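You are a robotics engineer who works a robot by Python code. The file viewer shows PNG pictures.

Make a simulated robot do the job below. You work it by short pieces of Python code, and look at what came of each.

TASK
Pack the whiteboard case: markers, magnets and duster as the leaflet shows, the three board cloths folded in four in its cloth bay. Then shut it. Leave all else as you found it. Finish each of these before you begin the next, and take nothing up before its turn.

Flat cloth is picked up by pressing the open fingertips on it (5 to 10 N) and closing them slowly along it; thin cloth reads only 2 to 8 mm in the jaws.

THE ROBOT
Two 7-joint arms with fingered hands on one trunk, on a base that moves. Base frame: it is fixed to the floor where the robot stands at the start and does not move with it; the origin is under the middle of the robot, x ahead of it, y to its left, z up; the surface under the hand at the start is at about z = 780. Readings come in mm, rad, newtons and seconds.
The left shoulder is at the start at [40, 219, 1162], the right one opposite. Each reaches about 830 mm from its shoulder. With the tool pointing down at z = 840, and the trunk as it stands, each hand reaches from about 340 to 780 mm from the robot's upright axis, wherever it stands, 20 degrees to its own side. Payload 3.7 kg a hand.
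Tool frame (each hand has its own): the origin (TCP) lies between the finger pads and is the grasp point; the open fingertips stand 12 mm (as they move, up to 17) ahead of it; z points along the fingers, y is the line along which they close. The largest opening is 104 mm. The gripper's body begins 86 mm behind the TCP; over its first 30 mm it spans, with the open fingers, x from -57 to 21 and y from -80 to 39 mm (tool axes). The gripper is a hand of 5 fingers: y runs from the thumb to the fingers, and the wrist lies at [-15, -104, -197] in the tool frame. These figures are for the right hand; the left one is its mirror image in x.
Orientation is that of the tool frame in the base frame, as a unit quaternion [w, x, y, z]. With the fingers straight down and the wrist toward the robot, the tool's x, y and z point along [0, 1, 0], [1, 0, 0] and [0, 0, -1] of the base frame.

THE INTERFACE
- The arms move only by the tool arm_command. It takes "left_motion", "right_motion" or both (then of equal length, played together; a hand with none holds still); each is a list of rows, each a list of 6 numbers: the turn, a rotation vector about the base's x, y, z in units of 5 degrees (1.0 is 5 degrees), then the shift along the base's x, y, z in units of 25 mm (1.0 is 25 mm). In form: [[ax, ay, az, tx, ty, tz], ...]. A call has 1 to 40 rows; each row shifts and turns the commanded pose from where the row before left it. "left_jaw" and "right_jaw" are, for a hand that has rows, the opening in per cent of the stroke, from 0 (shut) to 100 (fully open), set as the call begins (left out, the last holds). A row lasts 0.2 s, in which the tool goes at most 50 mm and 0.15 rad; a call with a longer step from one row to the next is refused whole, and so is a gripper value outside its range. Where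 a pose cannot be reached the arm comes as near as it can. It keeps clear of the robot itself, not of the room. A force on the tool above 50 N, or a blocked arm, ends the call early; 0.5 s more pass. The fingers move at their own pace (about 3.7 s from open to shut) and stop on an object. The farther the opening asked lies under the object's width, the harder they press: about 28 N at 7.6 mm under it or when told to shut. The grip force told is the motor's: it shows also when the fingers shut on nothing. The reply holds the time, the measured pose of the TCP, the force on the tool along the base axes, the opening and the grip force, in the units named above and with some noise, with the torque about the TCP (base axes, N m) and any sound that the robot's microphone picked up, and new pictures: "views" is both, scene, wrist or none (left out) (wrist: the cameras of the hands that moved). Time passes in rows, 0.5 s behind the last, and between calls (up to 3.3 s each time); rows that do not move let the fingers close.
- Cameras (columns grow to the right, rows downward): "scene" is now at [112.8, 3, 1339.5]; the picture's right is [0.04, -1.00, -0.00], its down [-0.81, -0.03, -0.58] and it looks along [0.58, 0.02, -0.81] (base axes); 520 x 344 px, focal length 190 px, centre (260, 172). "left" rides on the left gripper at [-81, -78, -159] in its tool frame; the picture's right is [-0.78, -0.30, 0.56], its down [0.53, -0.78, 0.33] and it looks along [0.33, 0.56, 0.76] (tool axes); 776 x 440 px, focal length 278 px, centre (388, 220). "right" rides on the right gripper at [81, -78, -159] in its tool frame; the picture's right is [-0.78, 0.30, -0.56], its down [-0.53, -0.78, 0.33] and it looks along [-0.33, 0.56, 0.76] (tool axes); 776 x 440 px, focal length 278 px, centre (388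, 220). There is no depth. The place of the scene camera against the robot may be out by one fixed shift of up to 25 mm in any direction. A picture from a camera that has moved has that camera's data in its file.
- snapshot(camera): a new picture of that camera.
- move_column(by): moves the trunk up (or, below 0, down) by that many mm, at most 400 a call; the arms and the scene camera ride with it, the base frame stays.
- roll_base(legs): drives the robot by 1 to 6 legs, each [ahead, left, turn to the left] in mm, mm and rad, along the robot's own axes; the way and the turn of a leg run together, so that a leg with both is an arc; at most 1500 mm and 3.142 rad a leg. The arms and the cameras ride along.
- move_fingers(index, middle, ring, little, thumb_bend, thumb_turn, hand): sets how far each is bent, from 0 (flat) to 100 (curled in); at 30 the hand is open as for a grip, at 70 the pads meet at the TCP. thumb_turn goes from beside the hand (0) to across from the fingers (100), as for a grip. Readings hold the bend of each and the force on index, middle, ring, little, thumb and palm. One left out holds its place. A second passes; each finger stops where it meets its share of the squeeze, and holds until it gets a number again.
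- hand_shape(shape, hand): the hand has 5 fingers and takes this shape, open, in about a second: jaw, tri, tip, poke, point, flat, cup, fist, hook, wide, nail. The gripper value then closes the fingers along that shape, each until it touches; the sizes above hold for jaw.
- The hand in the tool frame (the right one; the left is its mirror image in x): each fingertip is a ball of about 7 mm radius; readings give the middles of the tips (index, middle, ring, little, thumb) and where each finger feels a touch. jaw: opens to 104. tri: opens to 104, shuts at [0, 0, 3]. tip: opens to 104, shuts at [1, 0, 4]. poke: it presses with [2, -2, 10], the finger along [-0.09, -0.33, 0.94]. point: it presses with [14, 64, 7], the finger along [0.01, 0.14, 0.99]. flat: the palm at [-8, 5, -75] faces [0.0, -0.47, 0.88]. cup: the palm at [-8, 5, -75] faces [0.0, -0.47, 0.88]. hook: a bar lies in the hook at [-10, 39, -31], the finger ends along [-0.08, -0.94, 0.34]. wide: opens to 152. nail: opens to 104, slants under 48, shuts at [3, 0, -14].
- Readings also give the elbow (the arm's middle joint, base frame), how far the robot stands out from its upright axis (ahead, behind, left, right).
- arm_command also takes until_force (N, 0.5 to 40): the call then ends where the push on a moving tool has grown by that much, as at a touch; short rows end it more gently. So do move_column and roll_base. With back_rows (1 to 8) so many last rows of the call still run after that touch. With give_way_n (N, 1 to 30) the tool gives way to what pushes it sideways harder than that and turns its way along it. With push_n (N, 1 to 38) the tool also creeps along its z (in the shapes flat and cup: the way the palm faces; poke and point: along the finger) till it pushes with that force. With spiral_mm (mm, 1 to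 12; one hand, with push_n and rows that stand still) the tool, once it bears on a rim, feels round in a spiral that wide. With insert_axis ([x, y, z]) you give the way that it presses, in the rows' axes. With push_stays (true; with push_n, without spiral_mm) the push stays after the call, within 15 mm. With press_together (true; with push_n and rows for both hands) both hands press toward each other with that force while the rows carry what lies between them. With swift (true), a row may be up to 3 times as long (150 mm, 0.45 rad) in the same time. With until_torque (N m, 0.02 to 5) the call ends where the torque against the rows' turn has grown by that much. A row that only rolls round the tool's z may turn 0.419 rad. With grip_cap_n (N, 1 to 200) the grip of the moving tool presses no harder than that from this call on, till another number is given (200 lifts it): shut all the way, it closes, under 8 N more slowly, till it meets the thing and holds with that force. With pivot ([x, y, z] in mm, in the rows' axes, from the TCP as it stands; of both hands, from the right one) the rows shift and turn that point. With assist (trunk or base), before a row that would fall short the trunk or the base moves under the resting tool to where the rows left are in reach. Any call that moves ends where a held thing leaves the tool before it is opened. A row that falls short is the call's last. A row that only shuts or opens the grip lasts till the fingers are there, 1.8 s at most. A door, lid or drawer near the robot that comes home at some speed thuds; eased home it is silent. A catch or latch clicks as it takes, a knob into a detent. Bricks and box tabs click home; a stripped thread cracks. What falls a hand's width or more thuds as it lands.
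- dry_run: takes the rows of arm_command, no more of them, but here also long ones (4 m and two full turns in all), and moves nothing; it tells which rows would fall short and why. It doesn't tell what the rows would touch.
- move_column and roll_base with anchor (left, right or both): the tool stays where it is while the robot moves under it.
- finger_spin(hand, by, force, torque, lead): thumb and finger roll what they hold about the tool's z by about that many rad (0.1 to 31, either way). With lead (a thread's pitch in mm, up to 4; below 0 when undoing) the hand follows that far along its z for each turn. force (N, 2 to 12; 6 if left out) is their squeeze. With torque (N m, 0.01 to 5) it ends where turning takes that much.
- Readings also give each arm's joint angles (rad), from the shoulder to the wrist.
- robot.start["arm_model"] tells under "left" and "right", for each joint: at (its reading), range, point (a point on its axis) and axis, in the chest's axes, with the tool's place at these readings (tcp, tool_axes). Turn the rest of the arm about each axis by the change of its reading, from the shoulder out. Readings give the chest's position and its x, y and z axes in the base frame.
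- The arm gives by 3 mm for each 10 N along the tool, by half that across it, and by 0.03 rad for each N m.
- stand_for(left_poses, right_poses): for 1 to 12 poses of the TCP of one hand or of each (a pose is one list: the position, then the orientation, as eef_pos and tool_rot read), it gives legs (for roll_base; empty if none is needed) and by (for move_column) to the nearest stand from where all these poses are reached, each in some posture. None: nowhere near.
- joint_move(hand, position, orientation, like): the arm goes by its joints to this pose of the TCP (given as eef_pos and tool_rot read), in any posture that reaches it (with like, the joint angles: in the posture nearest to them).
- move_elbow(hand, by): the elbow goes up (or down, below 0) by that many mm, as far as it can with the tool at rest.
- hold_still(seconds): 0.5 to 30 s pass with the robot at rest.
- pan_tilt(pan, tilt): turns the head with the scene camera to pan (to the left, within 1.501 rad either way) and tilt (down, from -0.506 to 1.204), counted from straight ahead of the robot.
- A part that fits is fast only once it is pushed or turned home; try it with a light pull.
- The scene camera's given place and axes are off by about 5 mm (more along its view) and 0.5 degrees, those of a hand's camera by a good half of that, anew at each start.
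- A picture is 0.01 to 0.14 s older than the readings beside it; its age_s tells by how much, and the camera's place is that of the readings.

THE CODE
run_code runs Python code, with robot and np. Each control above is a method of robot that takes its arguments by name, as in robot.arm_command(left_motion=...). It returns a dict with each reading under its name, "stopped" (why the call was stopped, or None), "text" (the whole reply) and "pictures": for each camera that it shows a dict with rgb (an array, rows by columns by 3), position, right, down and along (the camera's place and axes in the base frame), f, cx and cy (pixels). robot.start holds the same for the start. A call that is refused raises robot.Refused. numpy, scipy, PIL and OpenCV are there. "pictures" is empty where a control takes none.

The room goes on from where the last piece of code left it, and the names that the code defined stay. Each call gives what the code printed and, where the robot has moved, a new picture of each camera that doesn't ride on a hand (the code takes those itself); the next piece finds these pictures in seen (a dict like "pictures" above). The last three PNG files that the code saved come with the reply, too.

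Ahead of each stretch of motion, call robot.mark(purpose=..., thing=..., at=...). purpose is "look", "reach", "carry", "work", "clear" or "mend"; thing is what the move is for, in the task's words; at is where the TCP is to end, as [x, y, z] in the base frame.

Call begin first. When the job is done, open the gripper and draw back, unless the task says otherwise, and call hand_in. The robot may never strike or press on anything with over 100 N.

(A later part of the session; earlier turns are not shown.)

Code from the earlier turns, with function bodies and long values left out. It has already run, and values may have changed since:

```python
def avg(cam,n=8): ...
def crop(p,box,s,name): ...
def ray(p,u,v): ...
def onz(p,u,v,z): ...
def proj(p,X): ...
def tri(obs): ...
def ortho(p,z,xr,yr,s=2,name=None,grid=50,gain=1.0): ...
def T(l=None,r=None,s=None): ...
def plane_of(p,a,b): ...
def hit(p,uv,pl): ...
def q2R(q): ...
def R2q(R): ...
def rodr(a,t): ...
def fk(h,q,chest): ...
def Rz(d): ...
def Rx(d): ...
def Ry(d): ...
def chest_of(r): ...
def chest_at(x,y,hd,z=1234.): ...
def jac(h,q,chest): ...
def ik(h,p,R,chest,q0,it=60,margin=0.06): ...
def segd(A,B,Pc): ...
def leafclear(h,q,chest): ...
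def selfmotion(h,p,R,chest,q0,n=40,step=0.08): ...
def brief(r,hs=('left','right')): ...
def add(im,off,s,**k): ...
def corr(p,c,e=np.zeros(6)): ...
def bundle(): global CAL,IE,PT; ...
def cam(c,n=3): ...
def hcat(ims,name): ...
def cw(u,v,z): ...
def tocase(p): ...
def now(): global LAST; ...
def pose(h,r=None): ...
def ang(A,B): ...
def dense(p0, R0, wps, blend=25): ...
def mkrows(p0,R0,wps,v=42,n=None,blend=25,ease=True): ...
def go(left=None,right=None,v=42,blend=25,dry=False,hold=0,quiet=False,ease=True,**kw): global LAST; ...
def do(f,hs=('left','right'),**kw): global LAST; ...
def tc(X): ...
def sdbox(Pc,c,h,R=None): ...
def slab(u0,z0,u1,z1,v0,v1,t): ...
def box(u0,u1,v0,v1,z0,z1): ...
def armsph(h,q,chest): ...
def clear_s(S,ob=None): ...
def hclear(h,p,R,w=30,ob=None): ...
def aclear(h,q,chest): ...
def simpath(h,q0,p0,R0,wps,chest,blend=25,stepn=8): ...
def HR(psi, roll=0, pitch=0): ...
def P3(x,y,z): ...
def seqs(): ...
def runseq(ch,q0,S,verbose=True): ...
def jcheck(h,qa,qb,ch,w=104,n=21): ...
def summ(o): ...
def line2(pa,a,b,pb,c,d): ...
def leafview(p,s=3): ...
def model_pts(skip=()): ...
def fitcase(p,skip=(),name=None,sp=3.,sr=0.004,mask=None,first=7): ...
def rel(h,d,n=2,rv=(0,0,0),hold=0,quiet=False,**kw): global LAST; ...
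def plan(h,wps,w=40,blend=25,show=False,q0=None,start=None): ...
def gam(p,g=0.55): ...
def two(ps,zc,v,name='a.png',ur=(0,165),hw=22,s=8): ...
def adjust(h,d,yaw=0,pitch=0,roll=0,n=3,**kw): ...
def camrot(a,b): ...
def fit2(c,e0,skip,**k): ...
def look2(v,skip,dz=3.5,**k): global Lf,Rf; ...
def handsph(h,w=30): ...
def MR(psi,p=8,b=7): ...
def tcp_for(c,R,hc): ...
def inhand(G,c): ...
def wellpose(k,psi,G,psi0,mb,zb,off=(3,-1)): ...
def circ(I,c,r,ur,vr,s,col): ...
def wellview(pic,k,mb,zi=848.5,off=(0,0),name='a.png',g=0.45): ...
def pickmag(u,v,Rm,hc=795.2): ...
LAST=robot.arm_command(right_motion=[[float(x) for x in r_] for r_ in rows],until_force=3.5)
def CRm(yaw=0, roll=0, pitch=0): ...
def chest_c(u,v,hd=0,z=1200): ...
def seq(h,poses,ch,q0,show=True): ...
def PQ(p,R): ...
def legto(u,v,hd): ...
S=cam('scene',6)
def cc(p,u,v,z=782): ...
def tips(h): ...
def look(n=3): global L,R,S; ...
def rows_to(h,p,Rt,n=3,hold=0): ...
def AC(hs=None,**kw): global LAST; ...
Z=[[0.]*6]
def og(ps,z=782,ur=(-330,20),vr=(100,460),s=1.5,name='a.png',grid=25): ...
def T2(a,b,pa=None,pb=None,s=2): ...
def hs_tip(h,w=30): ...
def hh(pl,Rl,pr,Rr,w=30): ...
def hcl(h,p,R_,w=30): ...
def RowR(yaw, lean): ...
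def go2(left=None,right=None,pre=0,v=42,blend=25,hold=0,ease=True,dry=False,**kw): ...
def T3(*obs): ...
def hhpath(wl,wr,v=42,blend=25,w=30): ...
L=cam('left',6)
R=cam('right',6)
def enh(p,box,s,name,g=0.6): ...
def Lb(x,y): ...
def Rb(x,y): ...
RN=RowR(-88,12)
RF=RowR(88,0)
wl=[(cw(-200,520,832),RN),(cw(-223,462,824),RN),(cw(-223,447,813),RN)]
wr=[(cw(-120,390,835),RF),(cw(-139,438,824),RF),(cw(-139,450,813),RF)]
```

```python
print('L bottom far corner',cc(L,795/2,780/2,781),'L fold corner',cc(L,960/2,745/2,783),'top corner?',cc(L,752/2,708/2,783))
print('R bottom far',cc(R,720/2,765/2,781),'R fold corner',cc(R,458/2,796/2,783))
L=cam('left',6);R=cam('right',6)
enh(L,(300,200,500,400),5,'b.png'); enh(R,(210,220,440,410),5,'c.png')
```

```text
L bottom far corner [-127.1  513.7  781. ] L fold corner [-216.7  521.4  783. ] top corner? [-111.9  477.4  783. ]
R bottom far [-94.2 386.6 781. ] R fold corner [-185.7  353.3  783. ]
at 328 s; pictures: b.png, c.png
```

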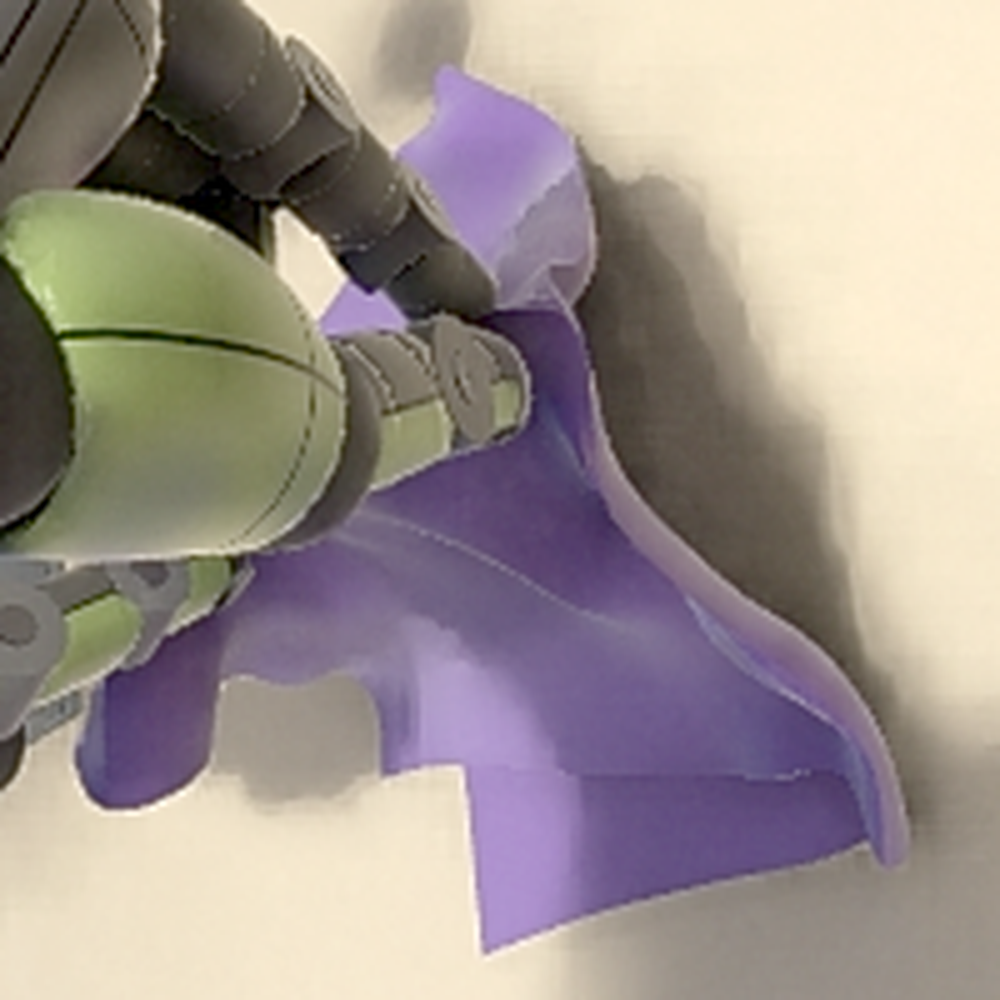

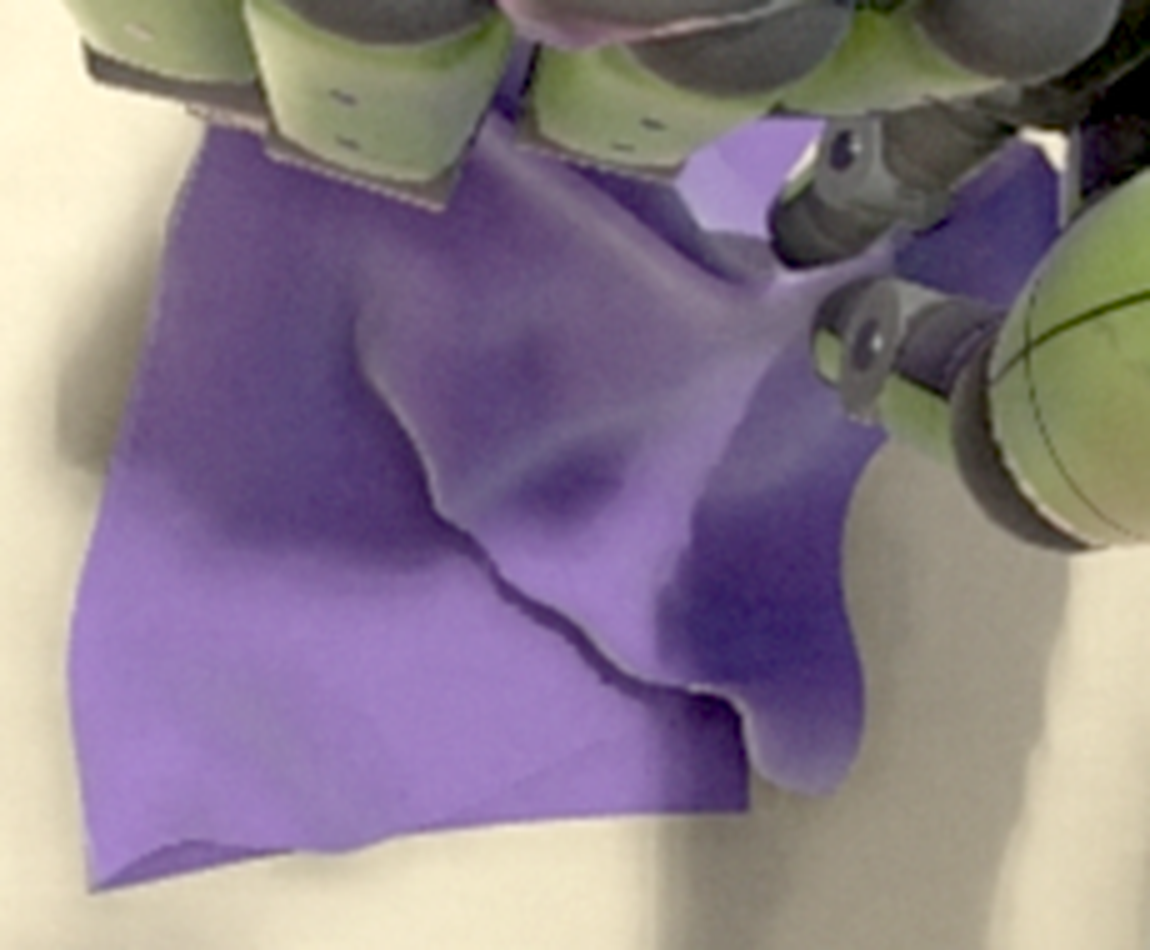

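```python
robot.mark(purpose='work',thing='purple board cloth',at=list(cw(-139,460,935)))
r=go2([(cw(-222.5,459,935),RN)],[(cw(-140,461,935),RF)],v=20)
look()
L=cam('left',6);R=cam('right',6)
enh(L,(280,200,500,420),4.5,'b.png'); enh(R,(230,220,460,420),4.5,'c.png');enh(S,(200,150,340,270),7,'a.png')
```

```text
t=329.7 stopped=None base=[63.3, 535.0, -0.111] chest=[65.7, 535.2, 1194.9]
 left pos=[369.9, 493.0, 934.6] F=[1.0, 0.1, -0.4] w=0.0 gf=10.1 ff=[0.0, 0.0, 0.0, 0.0, 0.1, 0.0] elbow=[410.9, 887.2, 1160.1] q=[1.449, 0.621, -1.717, 2.349, 0.96, -0.897, 0.288]
 right pos=[452.1, 485.9, 934.6] F=[-1.3, -0.2, 0.1] w=0.0 gf=9.9 ff=[0.0, 0.0, 0.1, 0.0, 0.1, 0.0] elbow=[333.1, 125.8, 1221.0] q=[1.688, 0.578, -1.922, 1.925, 1.765, -0.646, -0.325]
 extra: {"left joints allow a turn about the tool's z of": [1.571, -1.222], "right joints allow a turn about the tool's z of": [0.175, -2.967]}
at 331 s; pictures: scene, b.png, c.png, a.png
```

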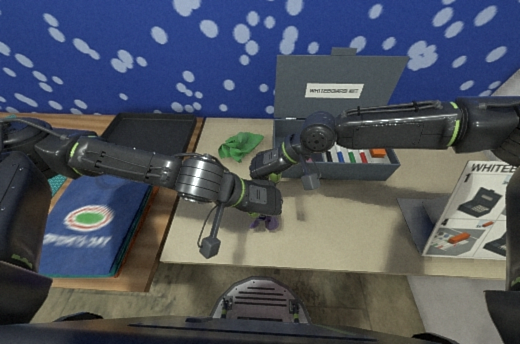

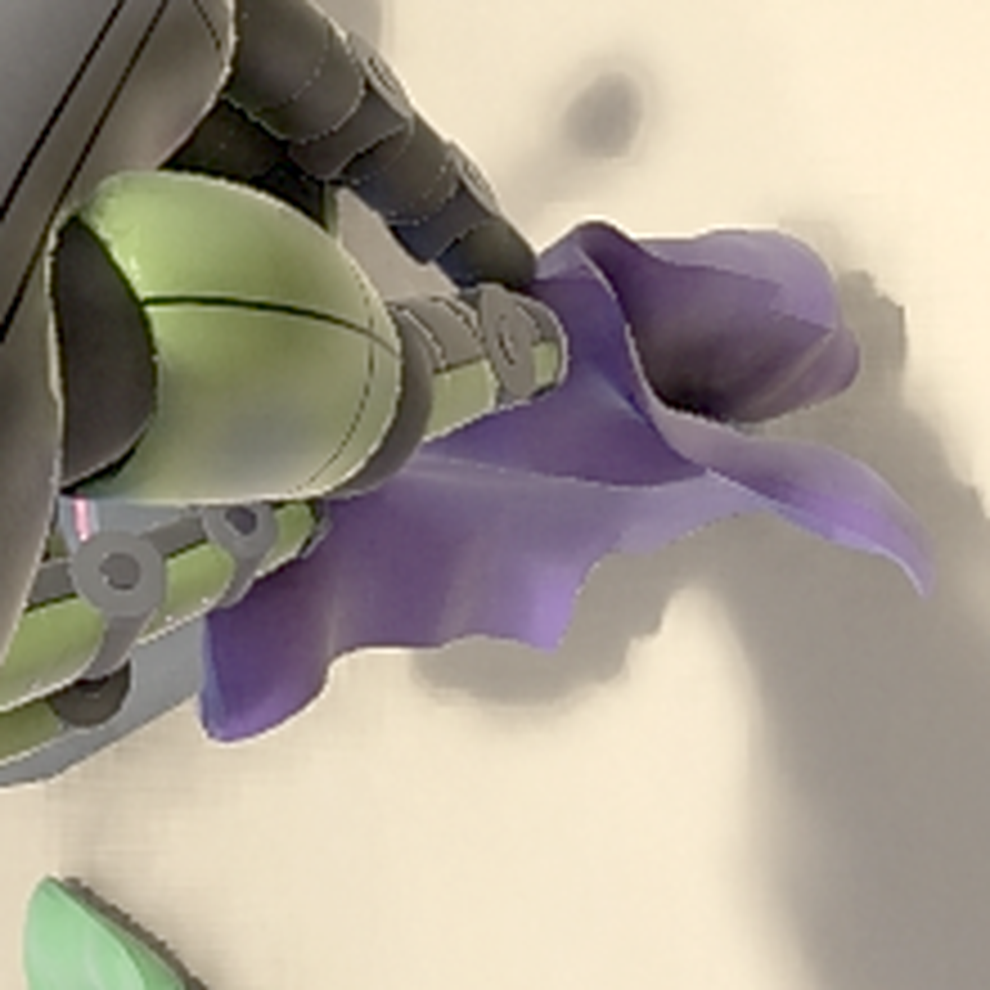

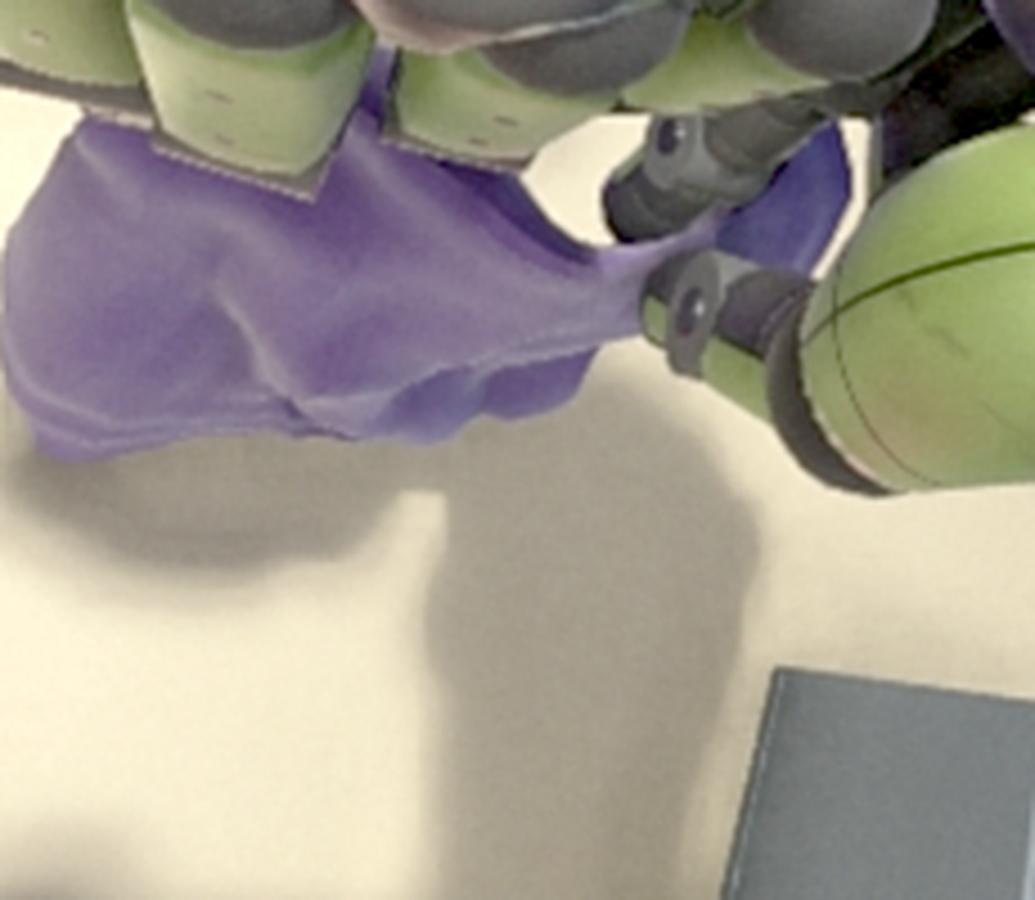

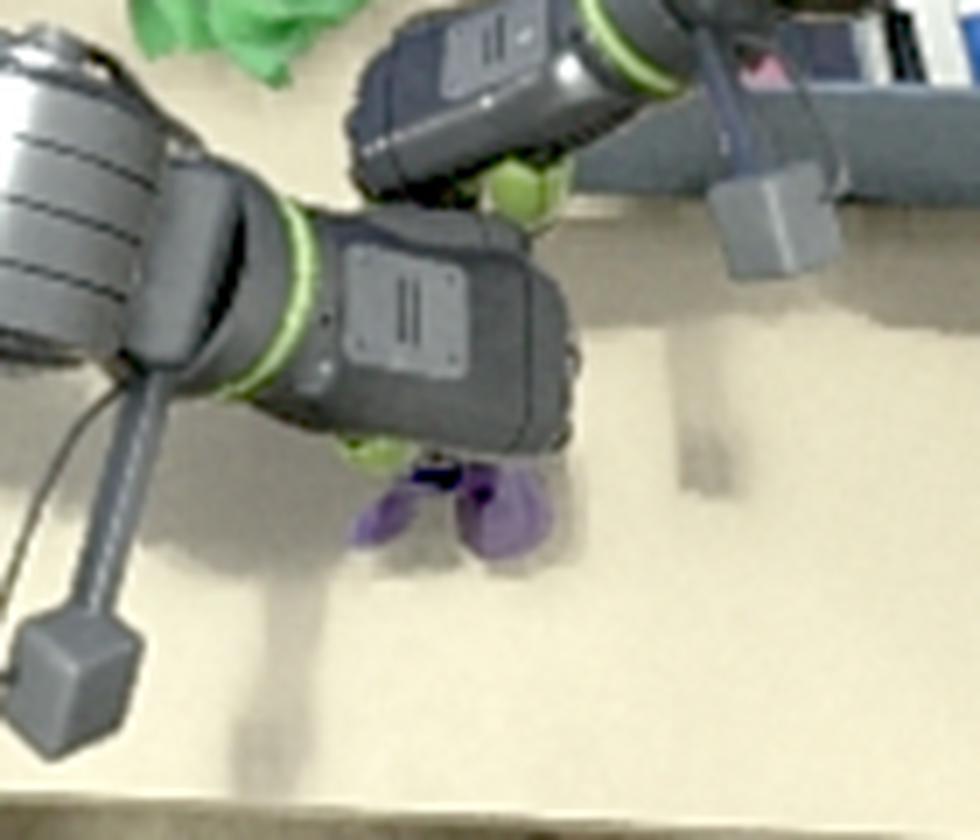

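```python
def Lb(x,y): return (280+x/4.5-0.5,200+y/4.5-0.5)
def Rb(x,y): return (230+x/4.5-0.5,220+y/4.5-0.5)
def Sb(x,y): return (200+x/7-0.5,150+y/7-0.5)
print(tc(L['position']),tc(R['position']),tc(S['position']))
print('left corner',T3((L,*Lb(925,595)),(S,*Sb(350,545))))
for l in [(855,345),(835,330),(790,235),(740,420),(700,235),(590,225)]:
    print(l,[cc(L,*Lb(*l),z).round().tolist() for z in (820,850,880,910)])
for l in [(60,460),(5,300),(80,120),(300,435),(450,440),(590,380)]:
    print('R',l,[cc(R,*Rb(*l),z).round().tolist() for z in (820,850,880,910)])
for l in [(500,560),(552,520),(460,520),(530,470)]:
    print('S',l,[cc(S,*Sb(*l),z).round().tolist() for z in (820,850,880,910)])
enh(L,(390,235,490,345),10,'b.png',g=0.5); enh(R,(220,235,330,335),10,'c.png',g=0.8)
```

```text
[-338.5  534.3 1072.1] [-226.2  386.9 1092. ] [-419.5  458.9 1385.4]
left corner (array([-223.7,  503.1,  838.1]), [2.7, 2.7])
(855, 345) [[-221.0, 452.0, 820.0], [-235.0, 461.0, 850.0], [-249.0, 471.0, 880.0], [-263.0, 481.0, 910.0]]
(835, 330) [[-218.0, 446.0, 820.0], [-232.0, 457.0, 850.0], [-247.0, 467.0, 880.0], [-261.0, 478.0, 910.0]]
(790, 235) [[-218.0, 422.0, 820.0], [-232.0, 435.0, 850.0], [-246.0, 448.0, 880.0], [-261.0, 462.0, 910.0]]
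(740, 420) [[-187.0, 454.0, 820.0], [-205.0, 463.0, 850.0], [-223.0, 473.0, 880.0], [-241.0, 482.0, 910.0]]
(700, 235) [[-196.0, 409.0, 820.0], [-213.0, 424.0, 850.0], [-230.0, 439.0, 880.0], [-247.0, 454.0, 910.0]]
(590, 225) [[-165.0, 388.0, 820.0], [-186.0, 406.0, 850.0], [-207.0, 423.0, 880.0], [-227.0, 440.0, 910.0]]
R (60, 460) [[-197.0, 412.0, 820.0], [-200.0, 410.0, 850.0], [-203.0, 407.0, 880.0], [-206.0, 404.0, 910.0]]
R (5, 300) [[-220.0, 434.0, 820.0], [-220.0, 429.0, 850.0], [-221.0, 424.0, 880.0], [-222.0, 418.0, 910.0]]
R (80, 120) [[-226.0, 471.0, 820.0], [-226.0, 461.0, 850.0], [-226.0, 452.0, 880.0], [-226.0, 443.0, 910.0]]
R (300, 435) [[-157.0, 432.0, 820.0], [-165.0, 428.0, 850.0], [-173.0, 422.0, 880.0], [-180.0, 417.0, 910.0]]
R (450, 440) [[-127.0, 443.0, 820.0], [-138.0, 437.0, 850.0], [-148.0, 431.0, 880.0], [-160.0, 425.0, 910.0]]
R (590, 380) [[-99.0, 468.0, 820.0], [-113.0, 460.0, 850.0], [-127.0, 450.0, 880.0], [-141.0, 442.0, 910.0]]
S (500, 560) [[-224.0, 438.0, 820.0], [-234.0, 439.0, 850.0], [-245.0, 440.0, 880.0], [-255.0, 441.0, 910.0]]
S (552, 520) [[-205.0, 415.0, 820.0], [-217.0, 418.0, 850.0], [-228.0, 420.0, 880.0], [-239.0, 422.0, 910.0]]
S (460, 520) [[-207.0, 456.0, 820.0], [-218.0, 456.0, 850.0], [-229.0, 456.0, 880.0], [-241.0, 456.0, 910.0]]
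S (530, 470) [[-182.0, 425.0, 820.0], [-195.0, 427.0, 850.0], [-208.0, 428.0, 880.0], [-220.0, 430.0, 910.0]]
at 331 s; pictures: b.png, c.png
```

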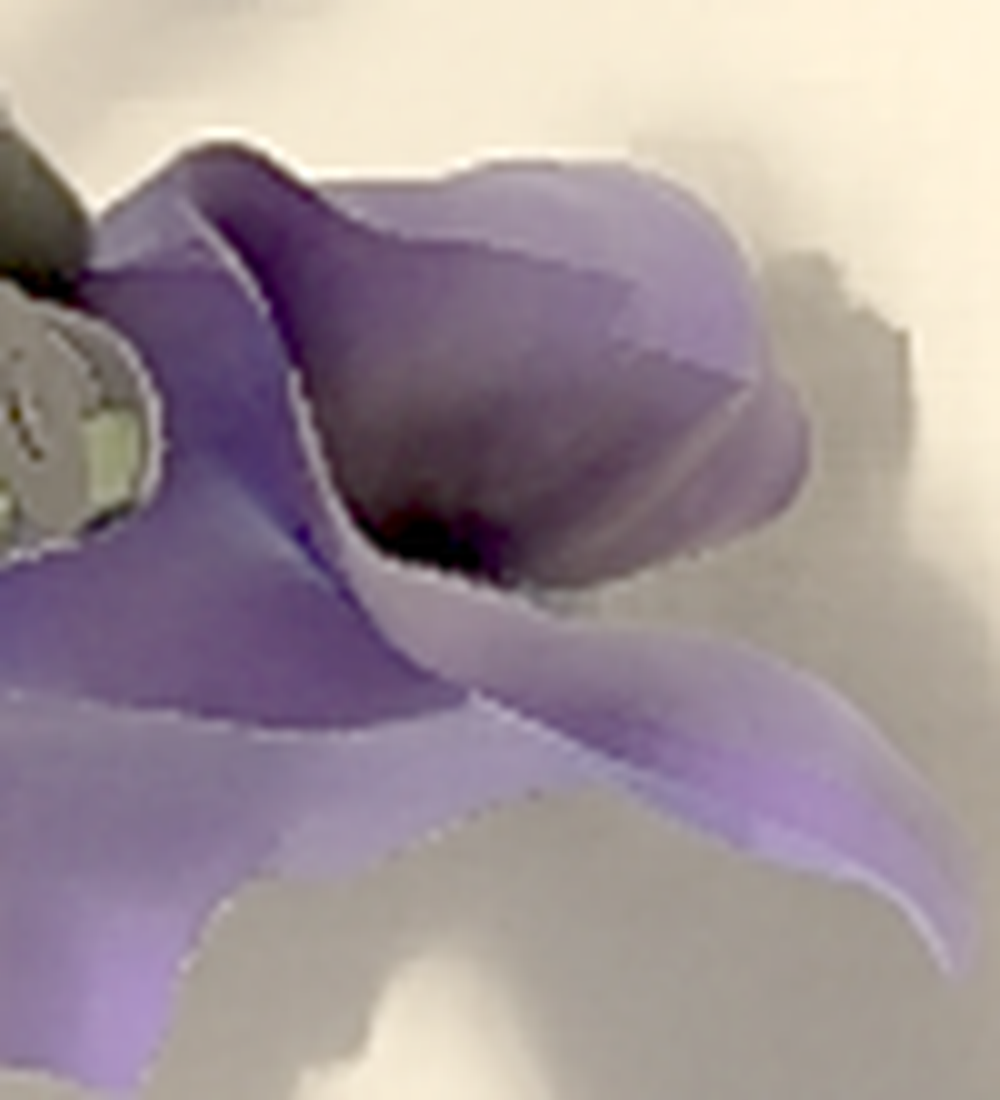

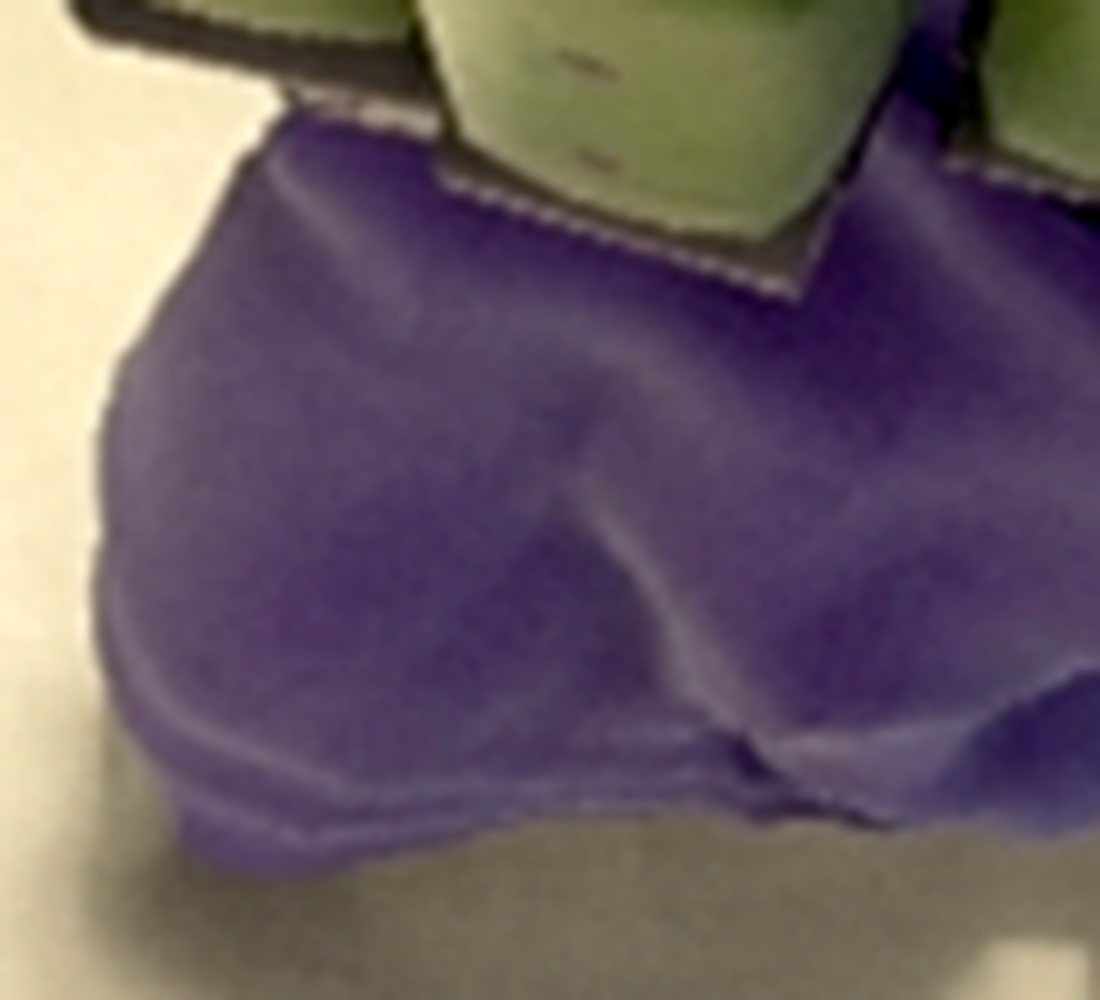

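```python
sw=[(505,972),(492,942),(430,920),(385,898),(352,864),(325,846),(304,838)]
for bv in (466,420,380):
    ch=chest_c(-405,bv,0,1195)
    print('base v',bv)
    seq('left',[(cw(-95,505-466+bv,972),RN)]+[(cw(57,v,z),RN) for v,z in sw],ch,np.array(LAST['left_joint angles']))
    seq('right',[(cw(-13,505-466+bv,972),RF)]+[(cw(139,v+2,z),RF) for v,z in sw],ch,np.array(LAST['right_joint angles']))
```

```text
base v 466
   left [ 57. 505. 972.] fail 0 lim 0.10 j4 [1.57, 0.68, -1.67, 1.83, 1.65, -0.8, -0.49] el [297. 403.  -0.] wr [432. 144. -28.] (245.5, 'wallB', 17) (97.2, 'lwall', 18)
   left [ 57. 492. 942.] fail 0 lim 0.68 j4 [1.52, 0.63, -1.7, 1.81, 1.58, -0.75, -0.46] el [304. 391. -14.] wr [432. 131. -58.] (243.3, 'lid', 17) (65.0, 'lwall', 18)
   left [ 57. 430. 920.] fail 0 lim 0.70 j4 [1.49, 0.45, -1.73, 1.71, 1.46, -0.71, -0.32] el [331. 339. -25.] wr [432.  69. -80.] (203.2, 'lid', 17) (32.4, 'lwall', 18)
   left [ 57. 385. 898.] fail 0 lim 0.71 j2 [1.45, 0.31, -1.75, 1.61, 1.4, -0.68, -0.25] el [343. 296. -39.] wr [ 432.   24. -102.] (178.9, 'front', 19) (15.3, 'lwall', 13)
   left [ 57. 352. 864.] fail 0 lim 0.59 j2 [1.39, 0.19, -1.78, 1.49, 1.34, -0.64, -0.23] el [346. 261. -60.] wr [ 432.   -9. -136.] (139.0, 'lwall', 19) (26.8, 'lwall', 11)
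   left [ 57. 325. 846.] fail 0 lim 0.50 j2 [1.35, 0.1, -1.79, 1.39, 1.33, -0.62, -0.23] el [346. 233. -73.] wr [ 432.  -36. -154.] (119.5, 'front', 19) (26.3, 'div', 15)
   left [ 57. 304. 838.] fail 0 lim 0.43 j2 [1.33, 0.03, -1.79, 1.31, 1.33, -0.62, -0.24] el [345. 211. -79.] wr [ 432.  -57. -162.] (111.7, 'front', 19) (4.0, 'div', 15)
   right [139. 507. 972.] fail 0 lim 0.63 j2 [1.58, 0.23, -1.69, 1.1, 2.09, -0.99, -0.83] el [ 350. -272.    1.] wr [555. -64. -26.] (74.8, 'lid', 19) (84.4, 'lid', 3)
   right [139. 494. 942.] fail 0 lim 0.63 j2 [1.53, 0.26, -1.7, 1.11, 2.08, -0.96, -0.87] el [ 348. -281.  -15.] wr [555. -77. -56.] (65.0, 'lid', 19) (67.9, 'lwall', 13)
   right [139. 432. 920.] fail 0 lim 0.66 j2 [1.48, 0.41, -1.69, 1.17, 2.09, -0.97, -0.97] el [ 335. -326.  -27.] wr [ 555. -139.  -78.] (62.7, 'lid', 19) (33.5, 'lwall', 13)
   right [139. 387. 898.] fail 0 lim 0.76 j5 [1.44, 0.5, -1.69, 1.18, 2.1, -0.98, -1.07] el [ 323. -352.  -39.] wr [ 555. -184. -100.] (60.7, 'lid', 19) (13.5, 'lwall', 18)
   right [139. 354. 864.] fail 0 lim 0.75 j5 [1.37, 0.54, -1.68, 1.14, 2.11, -0.98, -1.18] el [ 314. -365.  -57.] wr [ 555. -217. -134.] (56.8, 'lid', 19) (20.9, 'lwall', 15)
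   right [139. 327. 846.] fail 0 lim 0.73 j5 [1.33, 0.57, -1.67, 1.1, 2.13, -0.99, -1.27] el [ 306. -374.  -67.] wr [ 555. -244. -152.] (55.4, 'lid', 19) (28.9, 'back', 21)
   right [139. 306. 838.] fail 0 lim 0.72 j5 [1.31, 0.6, -1.66, 1.08, 2.15, -1.01, -1.32] el [ 301. -381.  -71.] wr [ 555. -265. -160.] (54.8, 'leaf', 7) (9.6, 'div', 11)
base v 420
   left [ 57. 505. 972.] fail 0 lim 0.10 j4 [1.57, 0.8, -1.67, 1.86, 1.73, -0.82, -0.63] el [272. 434.  -1.] wr [432. 190. -28.] (247.3, 'wallB', 17) (97.2, 'lwall', 18)
   left [ 57. 492. 942.] fail 0 lim 0.65 j4 [1.52, 0.76, -1.7, 1.84, 1.66, -0.76, -0.6] el [280. 424. -13.] wr [432. 177. -58.] (245.7, 'lid', 17) (65.0, 'lwall', 18)
   left [ 57. 430. 920.] fail 0 lim 0.67 j4 [1.5, 0.58, -1.74, 1.78, 1.53, -0.7, -0.43] el [313. 377. -22.] wr [432. 115. -80.] (204.6, 'lid', 17) (32.4, 'lwall', 18)
   left [ 57. 385. 898.] fail 0 lim 0.74 j4 [1.46, 0.44, -1.76, 1.69, 1.44, -0.67, -0.33] el [330. 337. -35.] wr [ 432.   70. -102.] (179.8, 'lwall', 19) (15.3, 'lwall', 13)
   left [ 57. 352. 864.] fail 0 lim 0.73 j2 [1.4, 0.33, -1.79, 1.59, 1.36, -0.62, -0.28] el [339. 303. -56.] wr [ 432.   37. -136.] (139.7, 'lwall', 19) (26.8, 'lwall', 11)
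   left [ 57. 325. 846.] fail 0 lim 0.64 j2 [1.36, 0.24, -1.8, 1.5, 1.33, -0.61, -0.26] el [342. 276. -68.] wr [ 432.   10. -154.] (120.0, 'lwall', 19) (26.3, 'div', 15)
   left [ 57. 304. 838.] fail 0 lim 0.57 j2 [1.34, 0.17, -1.8, 1.44, 1.32, -0.6, -0.25] el [344. 255. -75.] wr [ 432.  -11. -162.] (111.8, 'front', 19) (4.0, 'div', 15)
   right [139. 507. 972.] fail 0 lim 0.50 j2 [1.57, 0.1, -1.68, 0.99, 2.08, -0.99, -0.81] el [ 355. -231.   -1.] wr [555. -18. -26.] (74.5, 'lid', 19) (84.4, 'lid', 3)
   right [139. 494. 942.] fail 0 lim 0.50 j2 [1.52, 0.13, -1.69, 1.0, 2.07, -0.96, -0.84] el [ 354. -241.  -17.] wr [555. -31. -56.] (64.4, 'lid', 19) (67.9, 'lwall', 13)
   right [139. 432. 920.] fail 0 lim 0.53 j2 [1.48, 0.29, -1.7, 1.11, 2.07, -0.95, -0.91] el [ 345. -292.  -28.] wr [555. -93. -78.] (61.5, 'lid', 19) (33.5, 'lwall', 13)
   right [139. 387. 898.] fail 0 lim 0.70 j2 [1.44, 0.39, -1.69, 1.15, 2.07, -0.95, -1.0] el [ 335. -322.  -40.] wr [ 555. -138. -100.] (59.1, 'lid', 19) (13.5, 'lwall', 18)
   right [139. 354. 864.] fail 0 lim 0.78 j5 [1.37, 0.45, -1.69, 1.13, 2.08, -0.94, -1.1] el [ 326. -338.  -58.] wr [ 555. -171. -134.] (54.9, 'lid', 19) (20.9, 'lwall', 15)
   right [139. 327. 846.] fail 0 lim 0.77 j5 [1.34, 0.49, -1.68, 1.1, 2.1, -0.95, -1.18] el [ 318. -350.  -68.] wr [ 555. -198. -152.] (47.6, 'leaf', 7) (28.9, 'back', 21)
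   right [139. 306. 838.] fail 0 lim 0.75 j5 [1.32, 0.52, -1.67, 1.09, 2.11, -0.96, -1.23] el [ 313. -359.  -72.] wr [ 555. -219. -160.] (36.6, 'leaf', 7) (9.6, 'div', 11)
base v 380
   left [ 57. 505. 972.] fail 0 lim 0.10 j4 [1.57, 0.91, -1.66, 1.87, 1.8, -0.84, -0.76] el [248. 457.  -1.] wr [432. 230. -28.] (249.3, 'wallB', 17) (97.2, 'lwall', 18)
   left [ 57. 492. 942.] fail 0 lim 0.65 j4 [1.52, 0.87, -1.7, 1.85, 1.74, -0.78, -0.73] el [257. 448. -13.] wr [432. 217. -58.] (248.3, 'lid', 17) (65.0, 'lwall', 18)
   left [ 57. 430. 920.] fail 0 lim 0.66 j4 [1.5, 0.69, -1.74, 1.81, 1.6, -0.7, -0.54] el [293. 407. -21.] wr [432. 155. -80.] (206.3, 'lid', 17) (32.4, 'lwall', 18)
   left [ 57. 385. 898.] fail 0 lim 0.70 j4 [1.47, 0.55, -1.77, 1.75, 1.49, -0.66, -0.42] el [315. 370. -32.] wr [ 432.  110. -102.] (180.9, 'front', 19) (15.3, 'lwall', 13)
   left [ 57. 352. 864.] fail 0 lim 0.76 j4 [1.41, 0.44, -1.8, 1.66, 1.4, -0.61, -0.35] el [328. 338. -52.] wr [ 432.   77. -136.] (140.8, 'lwall', 19) (26.8, 'lwall', 11)
   left [ 57. 325. 846.] fail 0 lim 0.76 j2 [1.37, 0.36, -1.81, 1.59, 1.36, -0.59, -0.31] el [334. 312. -64.] wr [ 432.   50. -154.] (120.9, 'lwall', 19) (26.3, 'div', 15)
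   left [ 57. 304. 838.] fail 0 lim 0.69 j2 [1.35, 0.29, -1.81, 1.53, 1.33, -0.59, -0.29] el [339. 292. -70.] wr [ 432.   29. -162.] (112.5, 'front', 19) (4.0, 'div', 15)
   right [139. 507. 972.] fail 0 lim 0.37 j2 [1.56, -0.03, -1.67, 0.85, 2.08, -1.0, -0.81] el [ 354. -190.   -4.] wr [555.  22. -26.] (74.5, 'lid', 19) (84.4, 'lid', 3)
   right [139. 494. 942.] fail 0 lim 0.37 j2 [1.51, 0.01, -1.68, 0.88, 2.07, -0.96, -0.84] el [ 354. -201.  -20.] wr [555.   9. -56.] (64.3, 'lid', 19) (67.9, 'lwall', 13)
   right [139. 432. 920.] fail 0 lim 0.41 j2 [1.48, 0.19, -1.69, 1.04, 2.06, -0.94, -0.88] el [ 351. -258.  -30.] wr [555. -53. -78.] (60.8, 'lid', 19) (33.5, 'lwall', 13)
   right [139. 387. 898.] fail 0 lim 0.59 j2 [1.44, 0.3, -1.7, 1.1, 2.06, -0.93, -0.95] el [ 344. -292.  -41.] wr [ 555.  -98. -100.] (58.0, 'lid', 19) (13.5, 'lwall', 18)
   right [139. 354. 864.] fail 0 lim 0.70 j2 [1.38, 0.36, -1.69, 1.09, 2.06, -0.91, -1.04] el [ 335. -310.  -60.] wr [ 555. -131. -134.] (53.5, 'lid', 19) (20.9, 'lwall', 15)
   right [139. 327. 846.] fail 0 lim 0.76 j2 [1.34, 0.4, -1.68, 1.08, 2.07, -0.92, -1.11] el [ 328. -325.  -70.] wr [ 555. -158. -152.] (39.3, 'leaf', 7) (28.9, 'back', 21)
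   right [139. 306. 838.] fail 0 lim 0.78 j5 [1.32, 0.44, -1.68, 1.08, 2.08, -0.93, -1.16] el [ 323. -336.  -74.] wr [ 555. -179. -160.] (27.3, 'leaf', 7) (9.6, 'div', 11)
at 331 s; pictures: none, as the robot has not moved
```

```python
robot.mark(purpose='carry',thing='purple board cloth',at=list(cw(139,507,972)))
wl=[(cw(-170,490,960),RN),(cw(-70,505,972),RN)];wr=[(cw(-87.5,492,960),RF),(cw(12.5,507,972),RF)]
plan('left',wl);plan('right',wr);print(hhpath(wl,wr,v=28))
r=go2(wl,wr,v=28)
r=do('roll_base',('left','right'),legs=[legto(-405,466,0)])
print(tc(pose('left')[0]),tc(pose('right')[0]))
look()
```

```text
left fail 0 arm (311.7, 'front', 17) hand (114.2, 'lwall', 19) @17/18 lim 0.17 j4 jump 0.05 min|q6| 0.78 q [1.57, 0.68, -1.66, 1.84, 1.64, -0.8, -0.48] elbow [ 406.  903. 1194.]
right fail 0 arm (150.1, 'leaf', 7) hand (93.9, 'front', 13) @14/18 lim 0.60 j4 jump 0.06 min|q6| 0.65 q [1.59, 0.24, -1.69, 1.11, 2.1, -0.99, -0.83] elbow [ 383.  223. 1198.]
[18.9, 18.8, 18.7, 18.7, 18.7, 18.7, 18.7, 18.7]
t=333.5 stopped=None base=[63.3, 535.0, -0.111] chest=[66.8, 536.1, 1195.4]
 left pos=[526.3, 521.6, 972.1] F=[1.3, 0.1, -0.5] w=0.0 gf=10.4 ff=[0.0, 0.0, 0.0, 0.1, 0.0, 0.0] elbow=[404.9, 903.0, 1194.1] q=[1.573, 0.682, -1.658, 1.857, 1.632, -0.813, -0.468]
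 right pos=[608.5, 515.5, 971.8] F=[-1.4, -0.1, 0.1] w=0.0 gf=10.9 ff=[0.0, 0.0, 0.1, 0.1, 0.0, 0.1] elbow=[381.9, 221.0, 1198.8] q=[1.59, 0.243, -1.693, 1.131, 2.093, -0.986, -0.817]
 extra: {"left joints allow a turn about the tool's z of": [1.571, -2.967], "right joints allow a turn about the tool's z of": [1.571, -0.698]}
t=335.8 stopped=None base=[189.2, 522.2, -0.114] chest=[193.4, 521.6, 1195.4]
 left pos=[652.6, 506.4, 971.7] F=[1.4, 0.1, -0.9] w=0.0 gf=9.9 ff=[0.0, 0.0, 0.0, 0.0, 0.0, 0.0] elbow=[531.9, 887.9, 1194.0] q=[1.573, 0.682, -1.658, 1.859, 1.63, -0.813, -0.466]
 right pos=[734.9, 500.0, 971.6] F=[-1.4, -0.5, 0.5] w=0.0 gf=10.1 ff=[0.1, 0.1, 0.0, 0.0, 0.0, 0.1] elbow=[508.0, 206.1, 1199.2] q=[1.59, 0.244, -1.693, 1.133, 2.093, -0.986, -0.815]
[ 56.9 504.1 971.7] [139.4 507.  971.6]
at 337 s; pictures: scene, l.png, r.png
```

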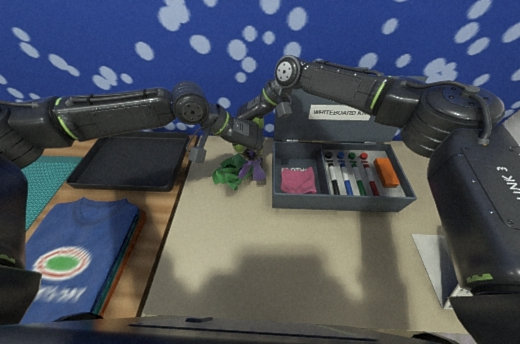

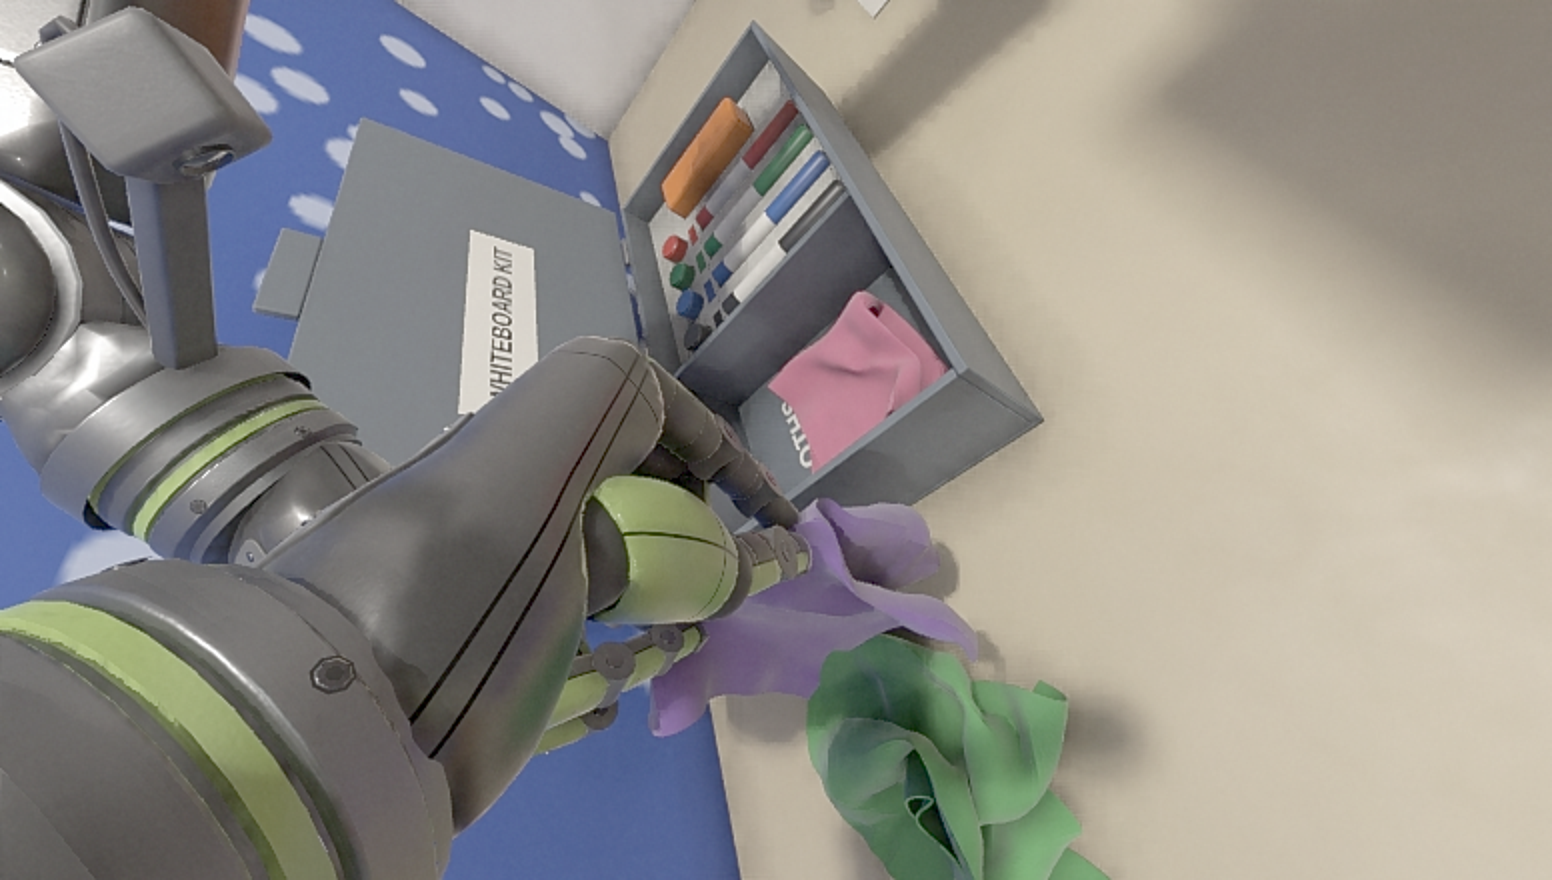

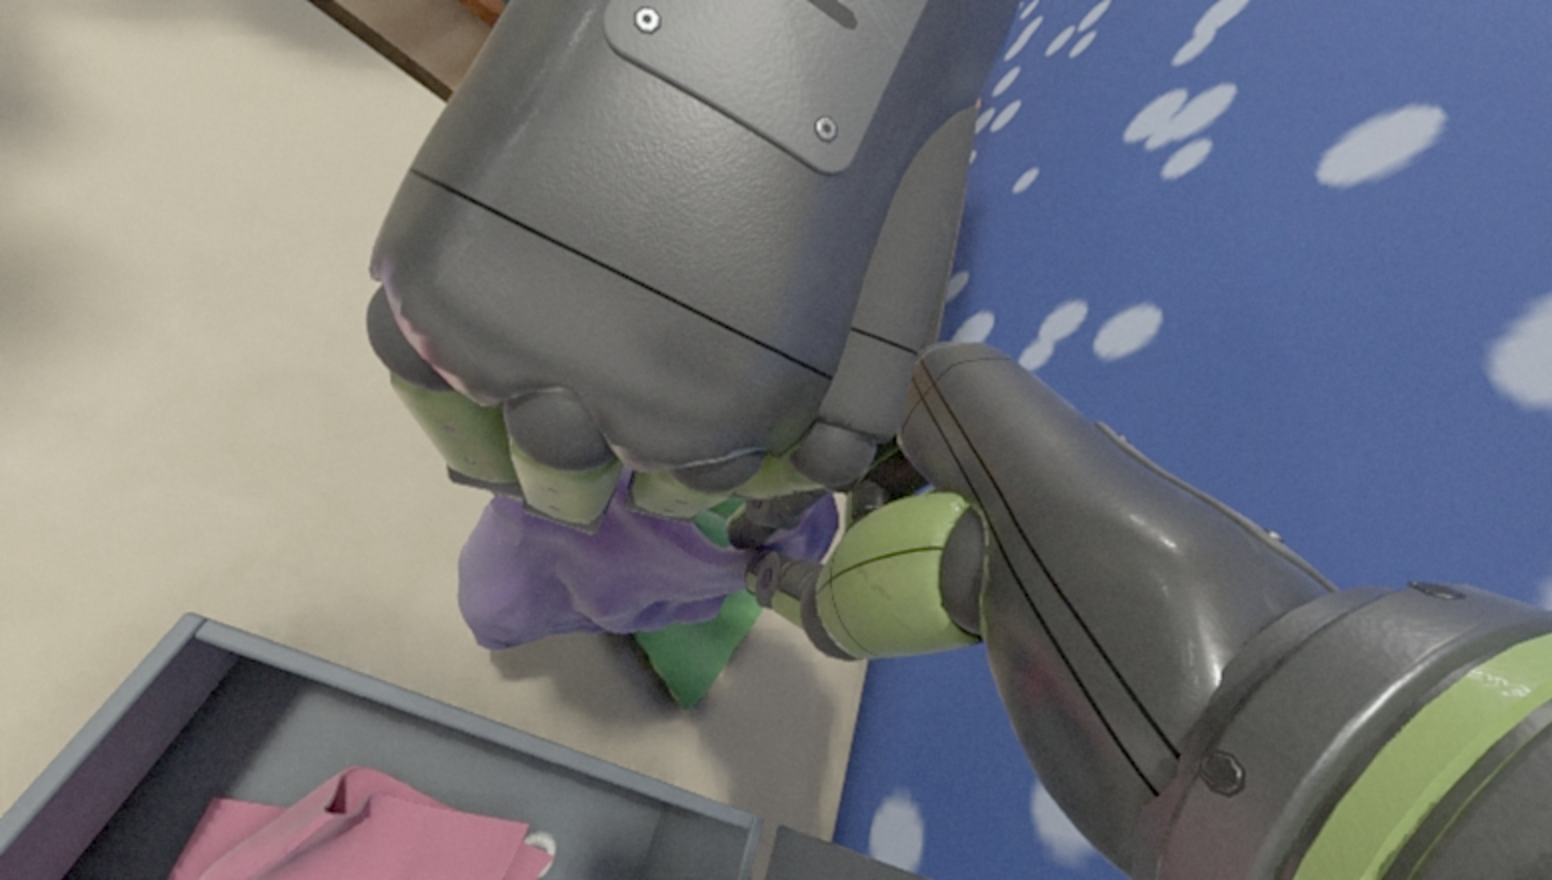

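```python
print('FL L',cc(L,965/2,370/2,878),'FL R',cc(R,192/2,614/2,878),'tri',T2((965,370),(192,614)))
print('BL R',cc(R,758/2,818/2,878),'FR L',cc(L,753/2,21/2,878))
og([L,R,S],800,(-30,260),(220,480),2,'a.png')
og([L,R,S],863,(-30,260),(220,480),2,'b.png')
Lg0=L;Sg0=S
```

```text
FL L [ -4.1 434.9 878. ] FL R [ -1.8 433.7 878. ] tri (array([ -3. , 433.4, 874.9]), [0.6, 0.6])
BL R [220.9 431.1 878. ] FR L [ -6.1  16.5 878. ]
at 337 s; pictures: a.png, b.png
```

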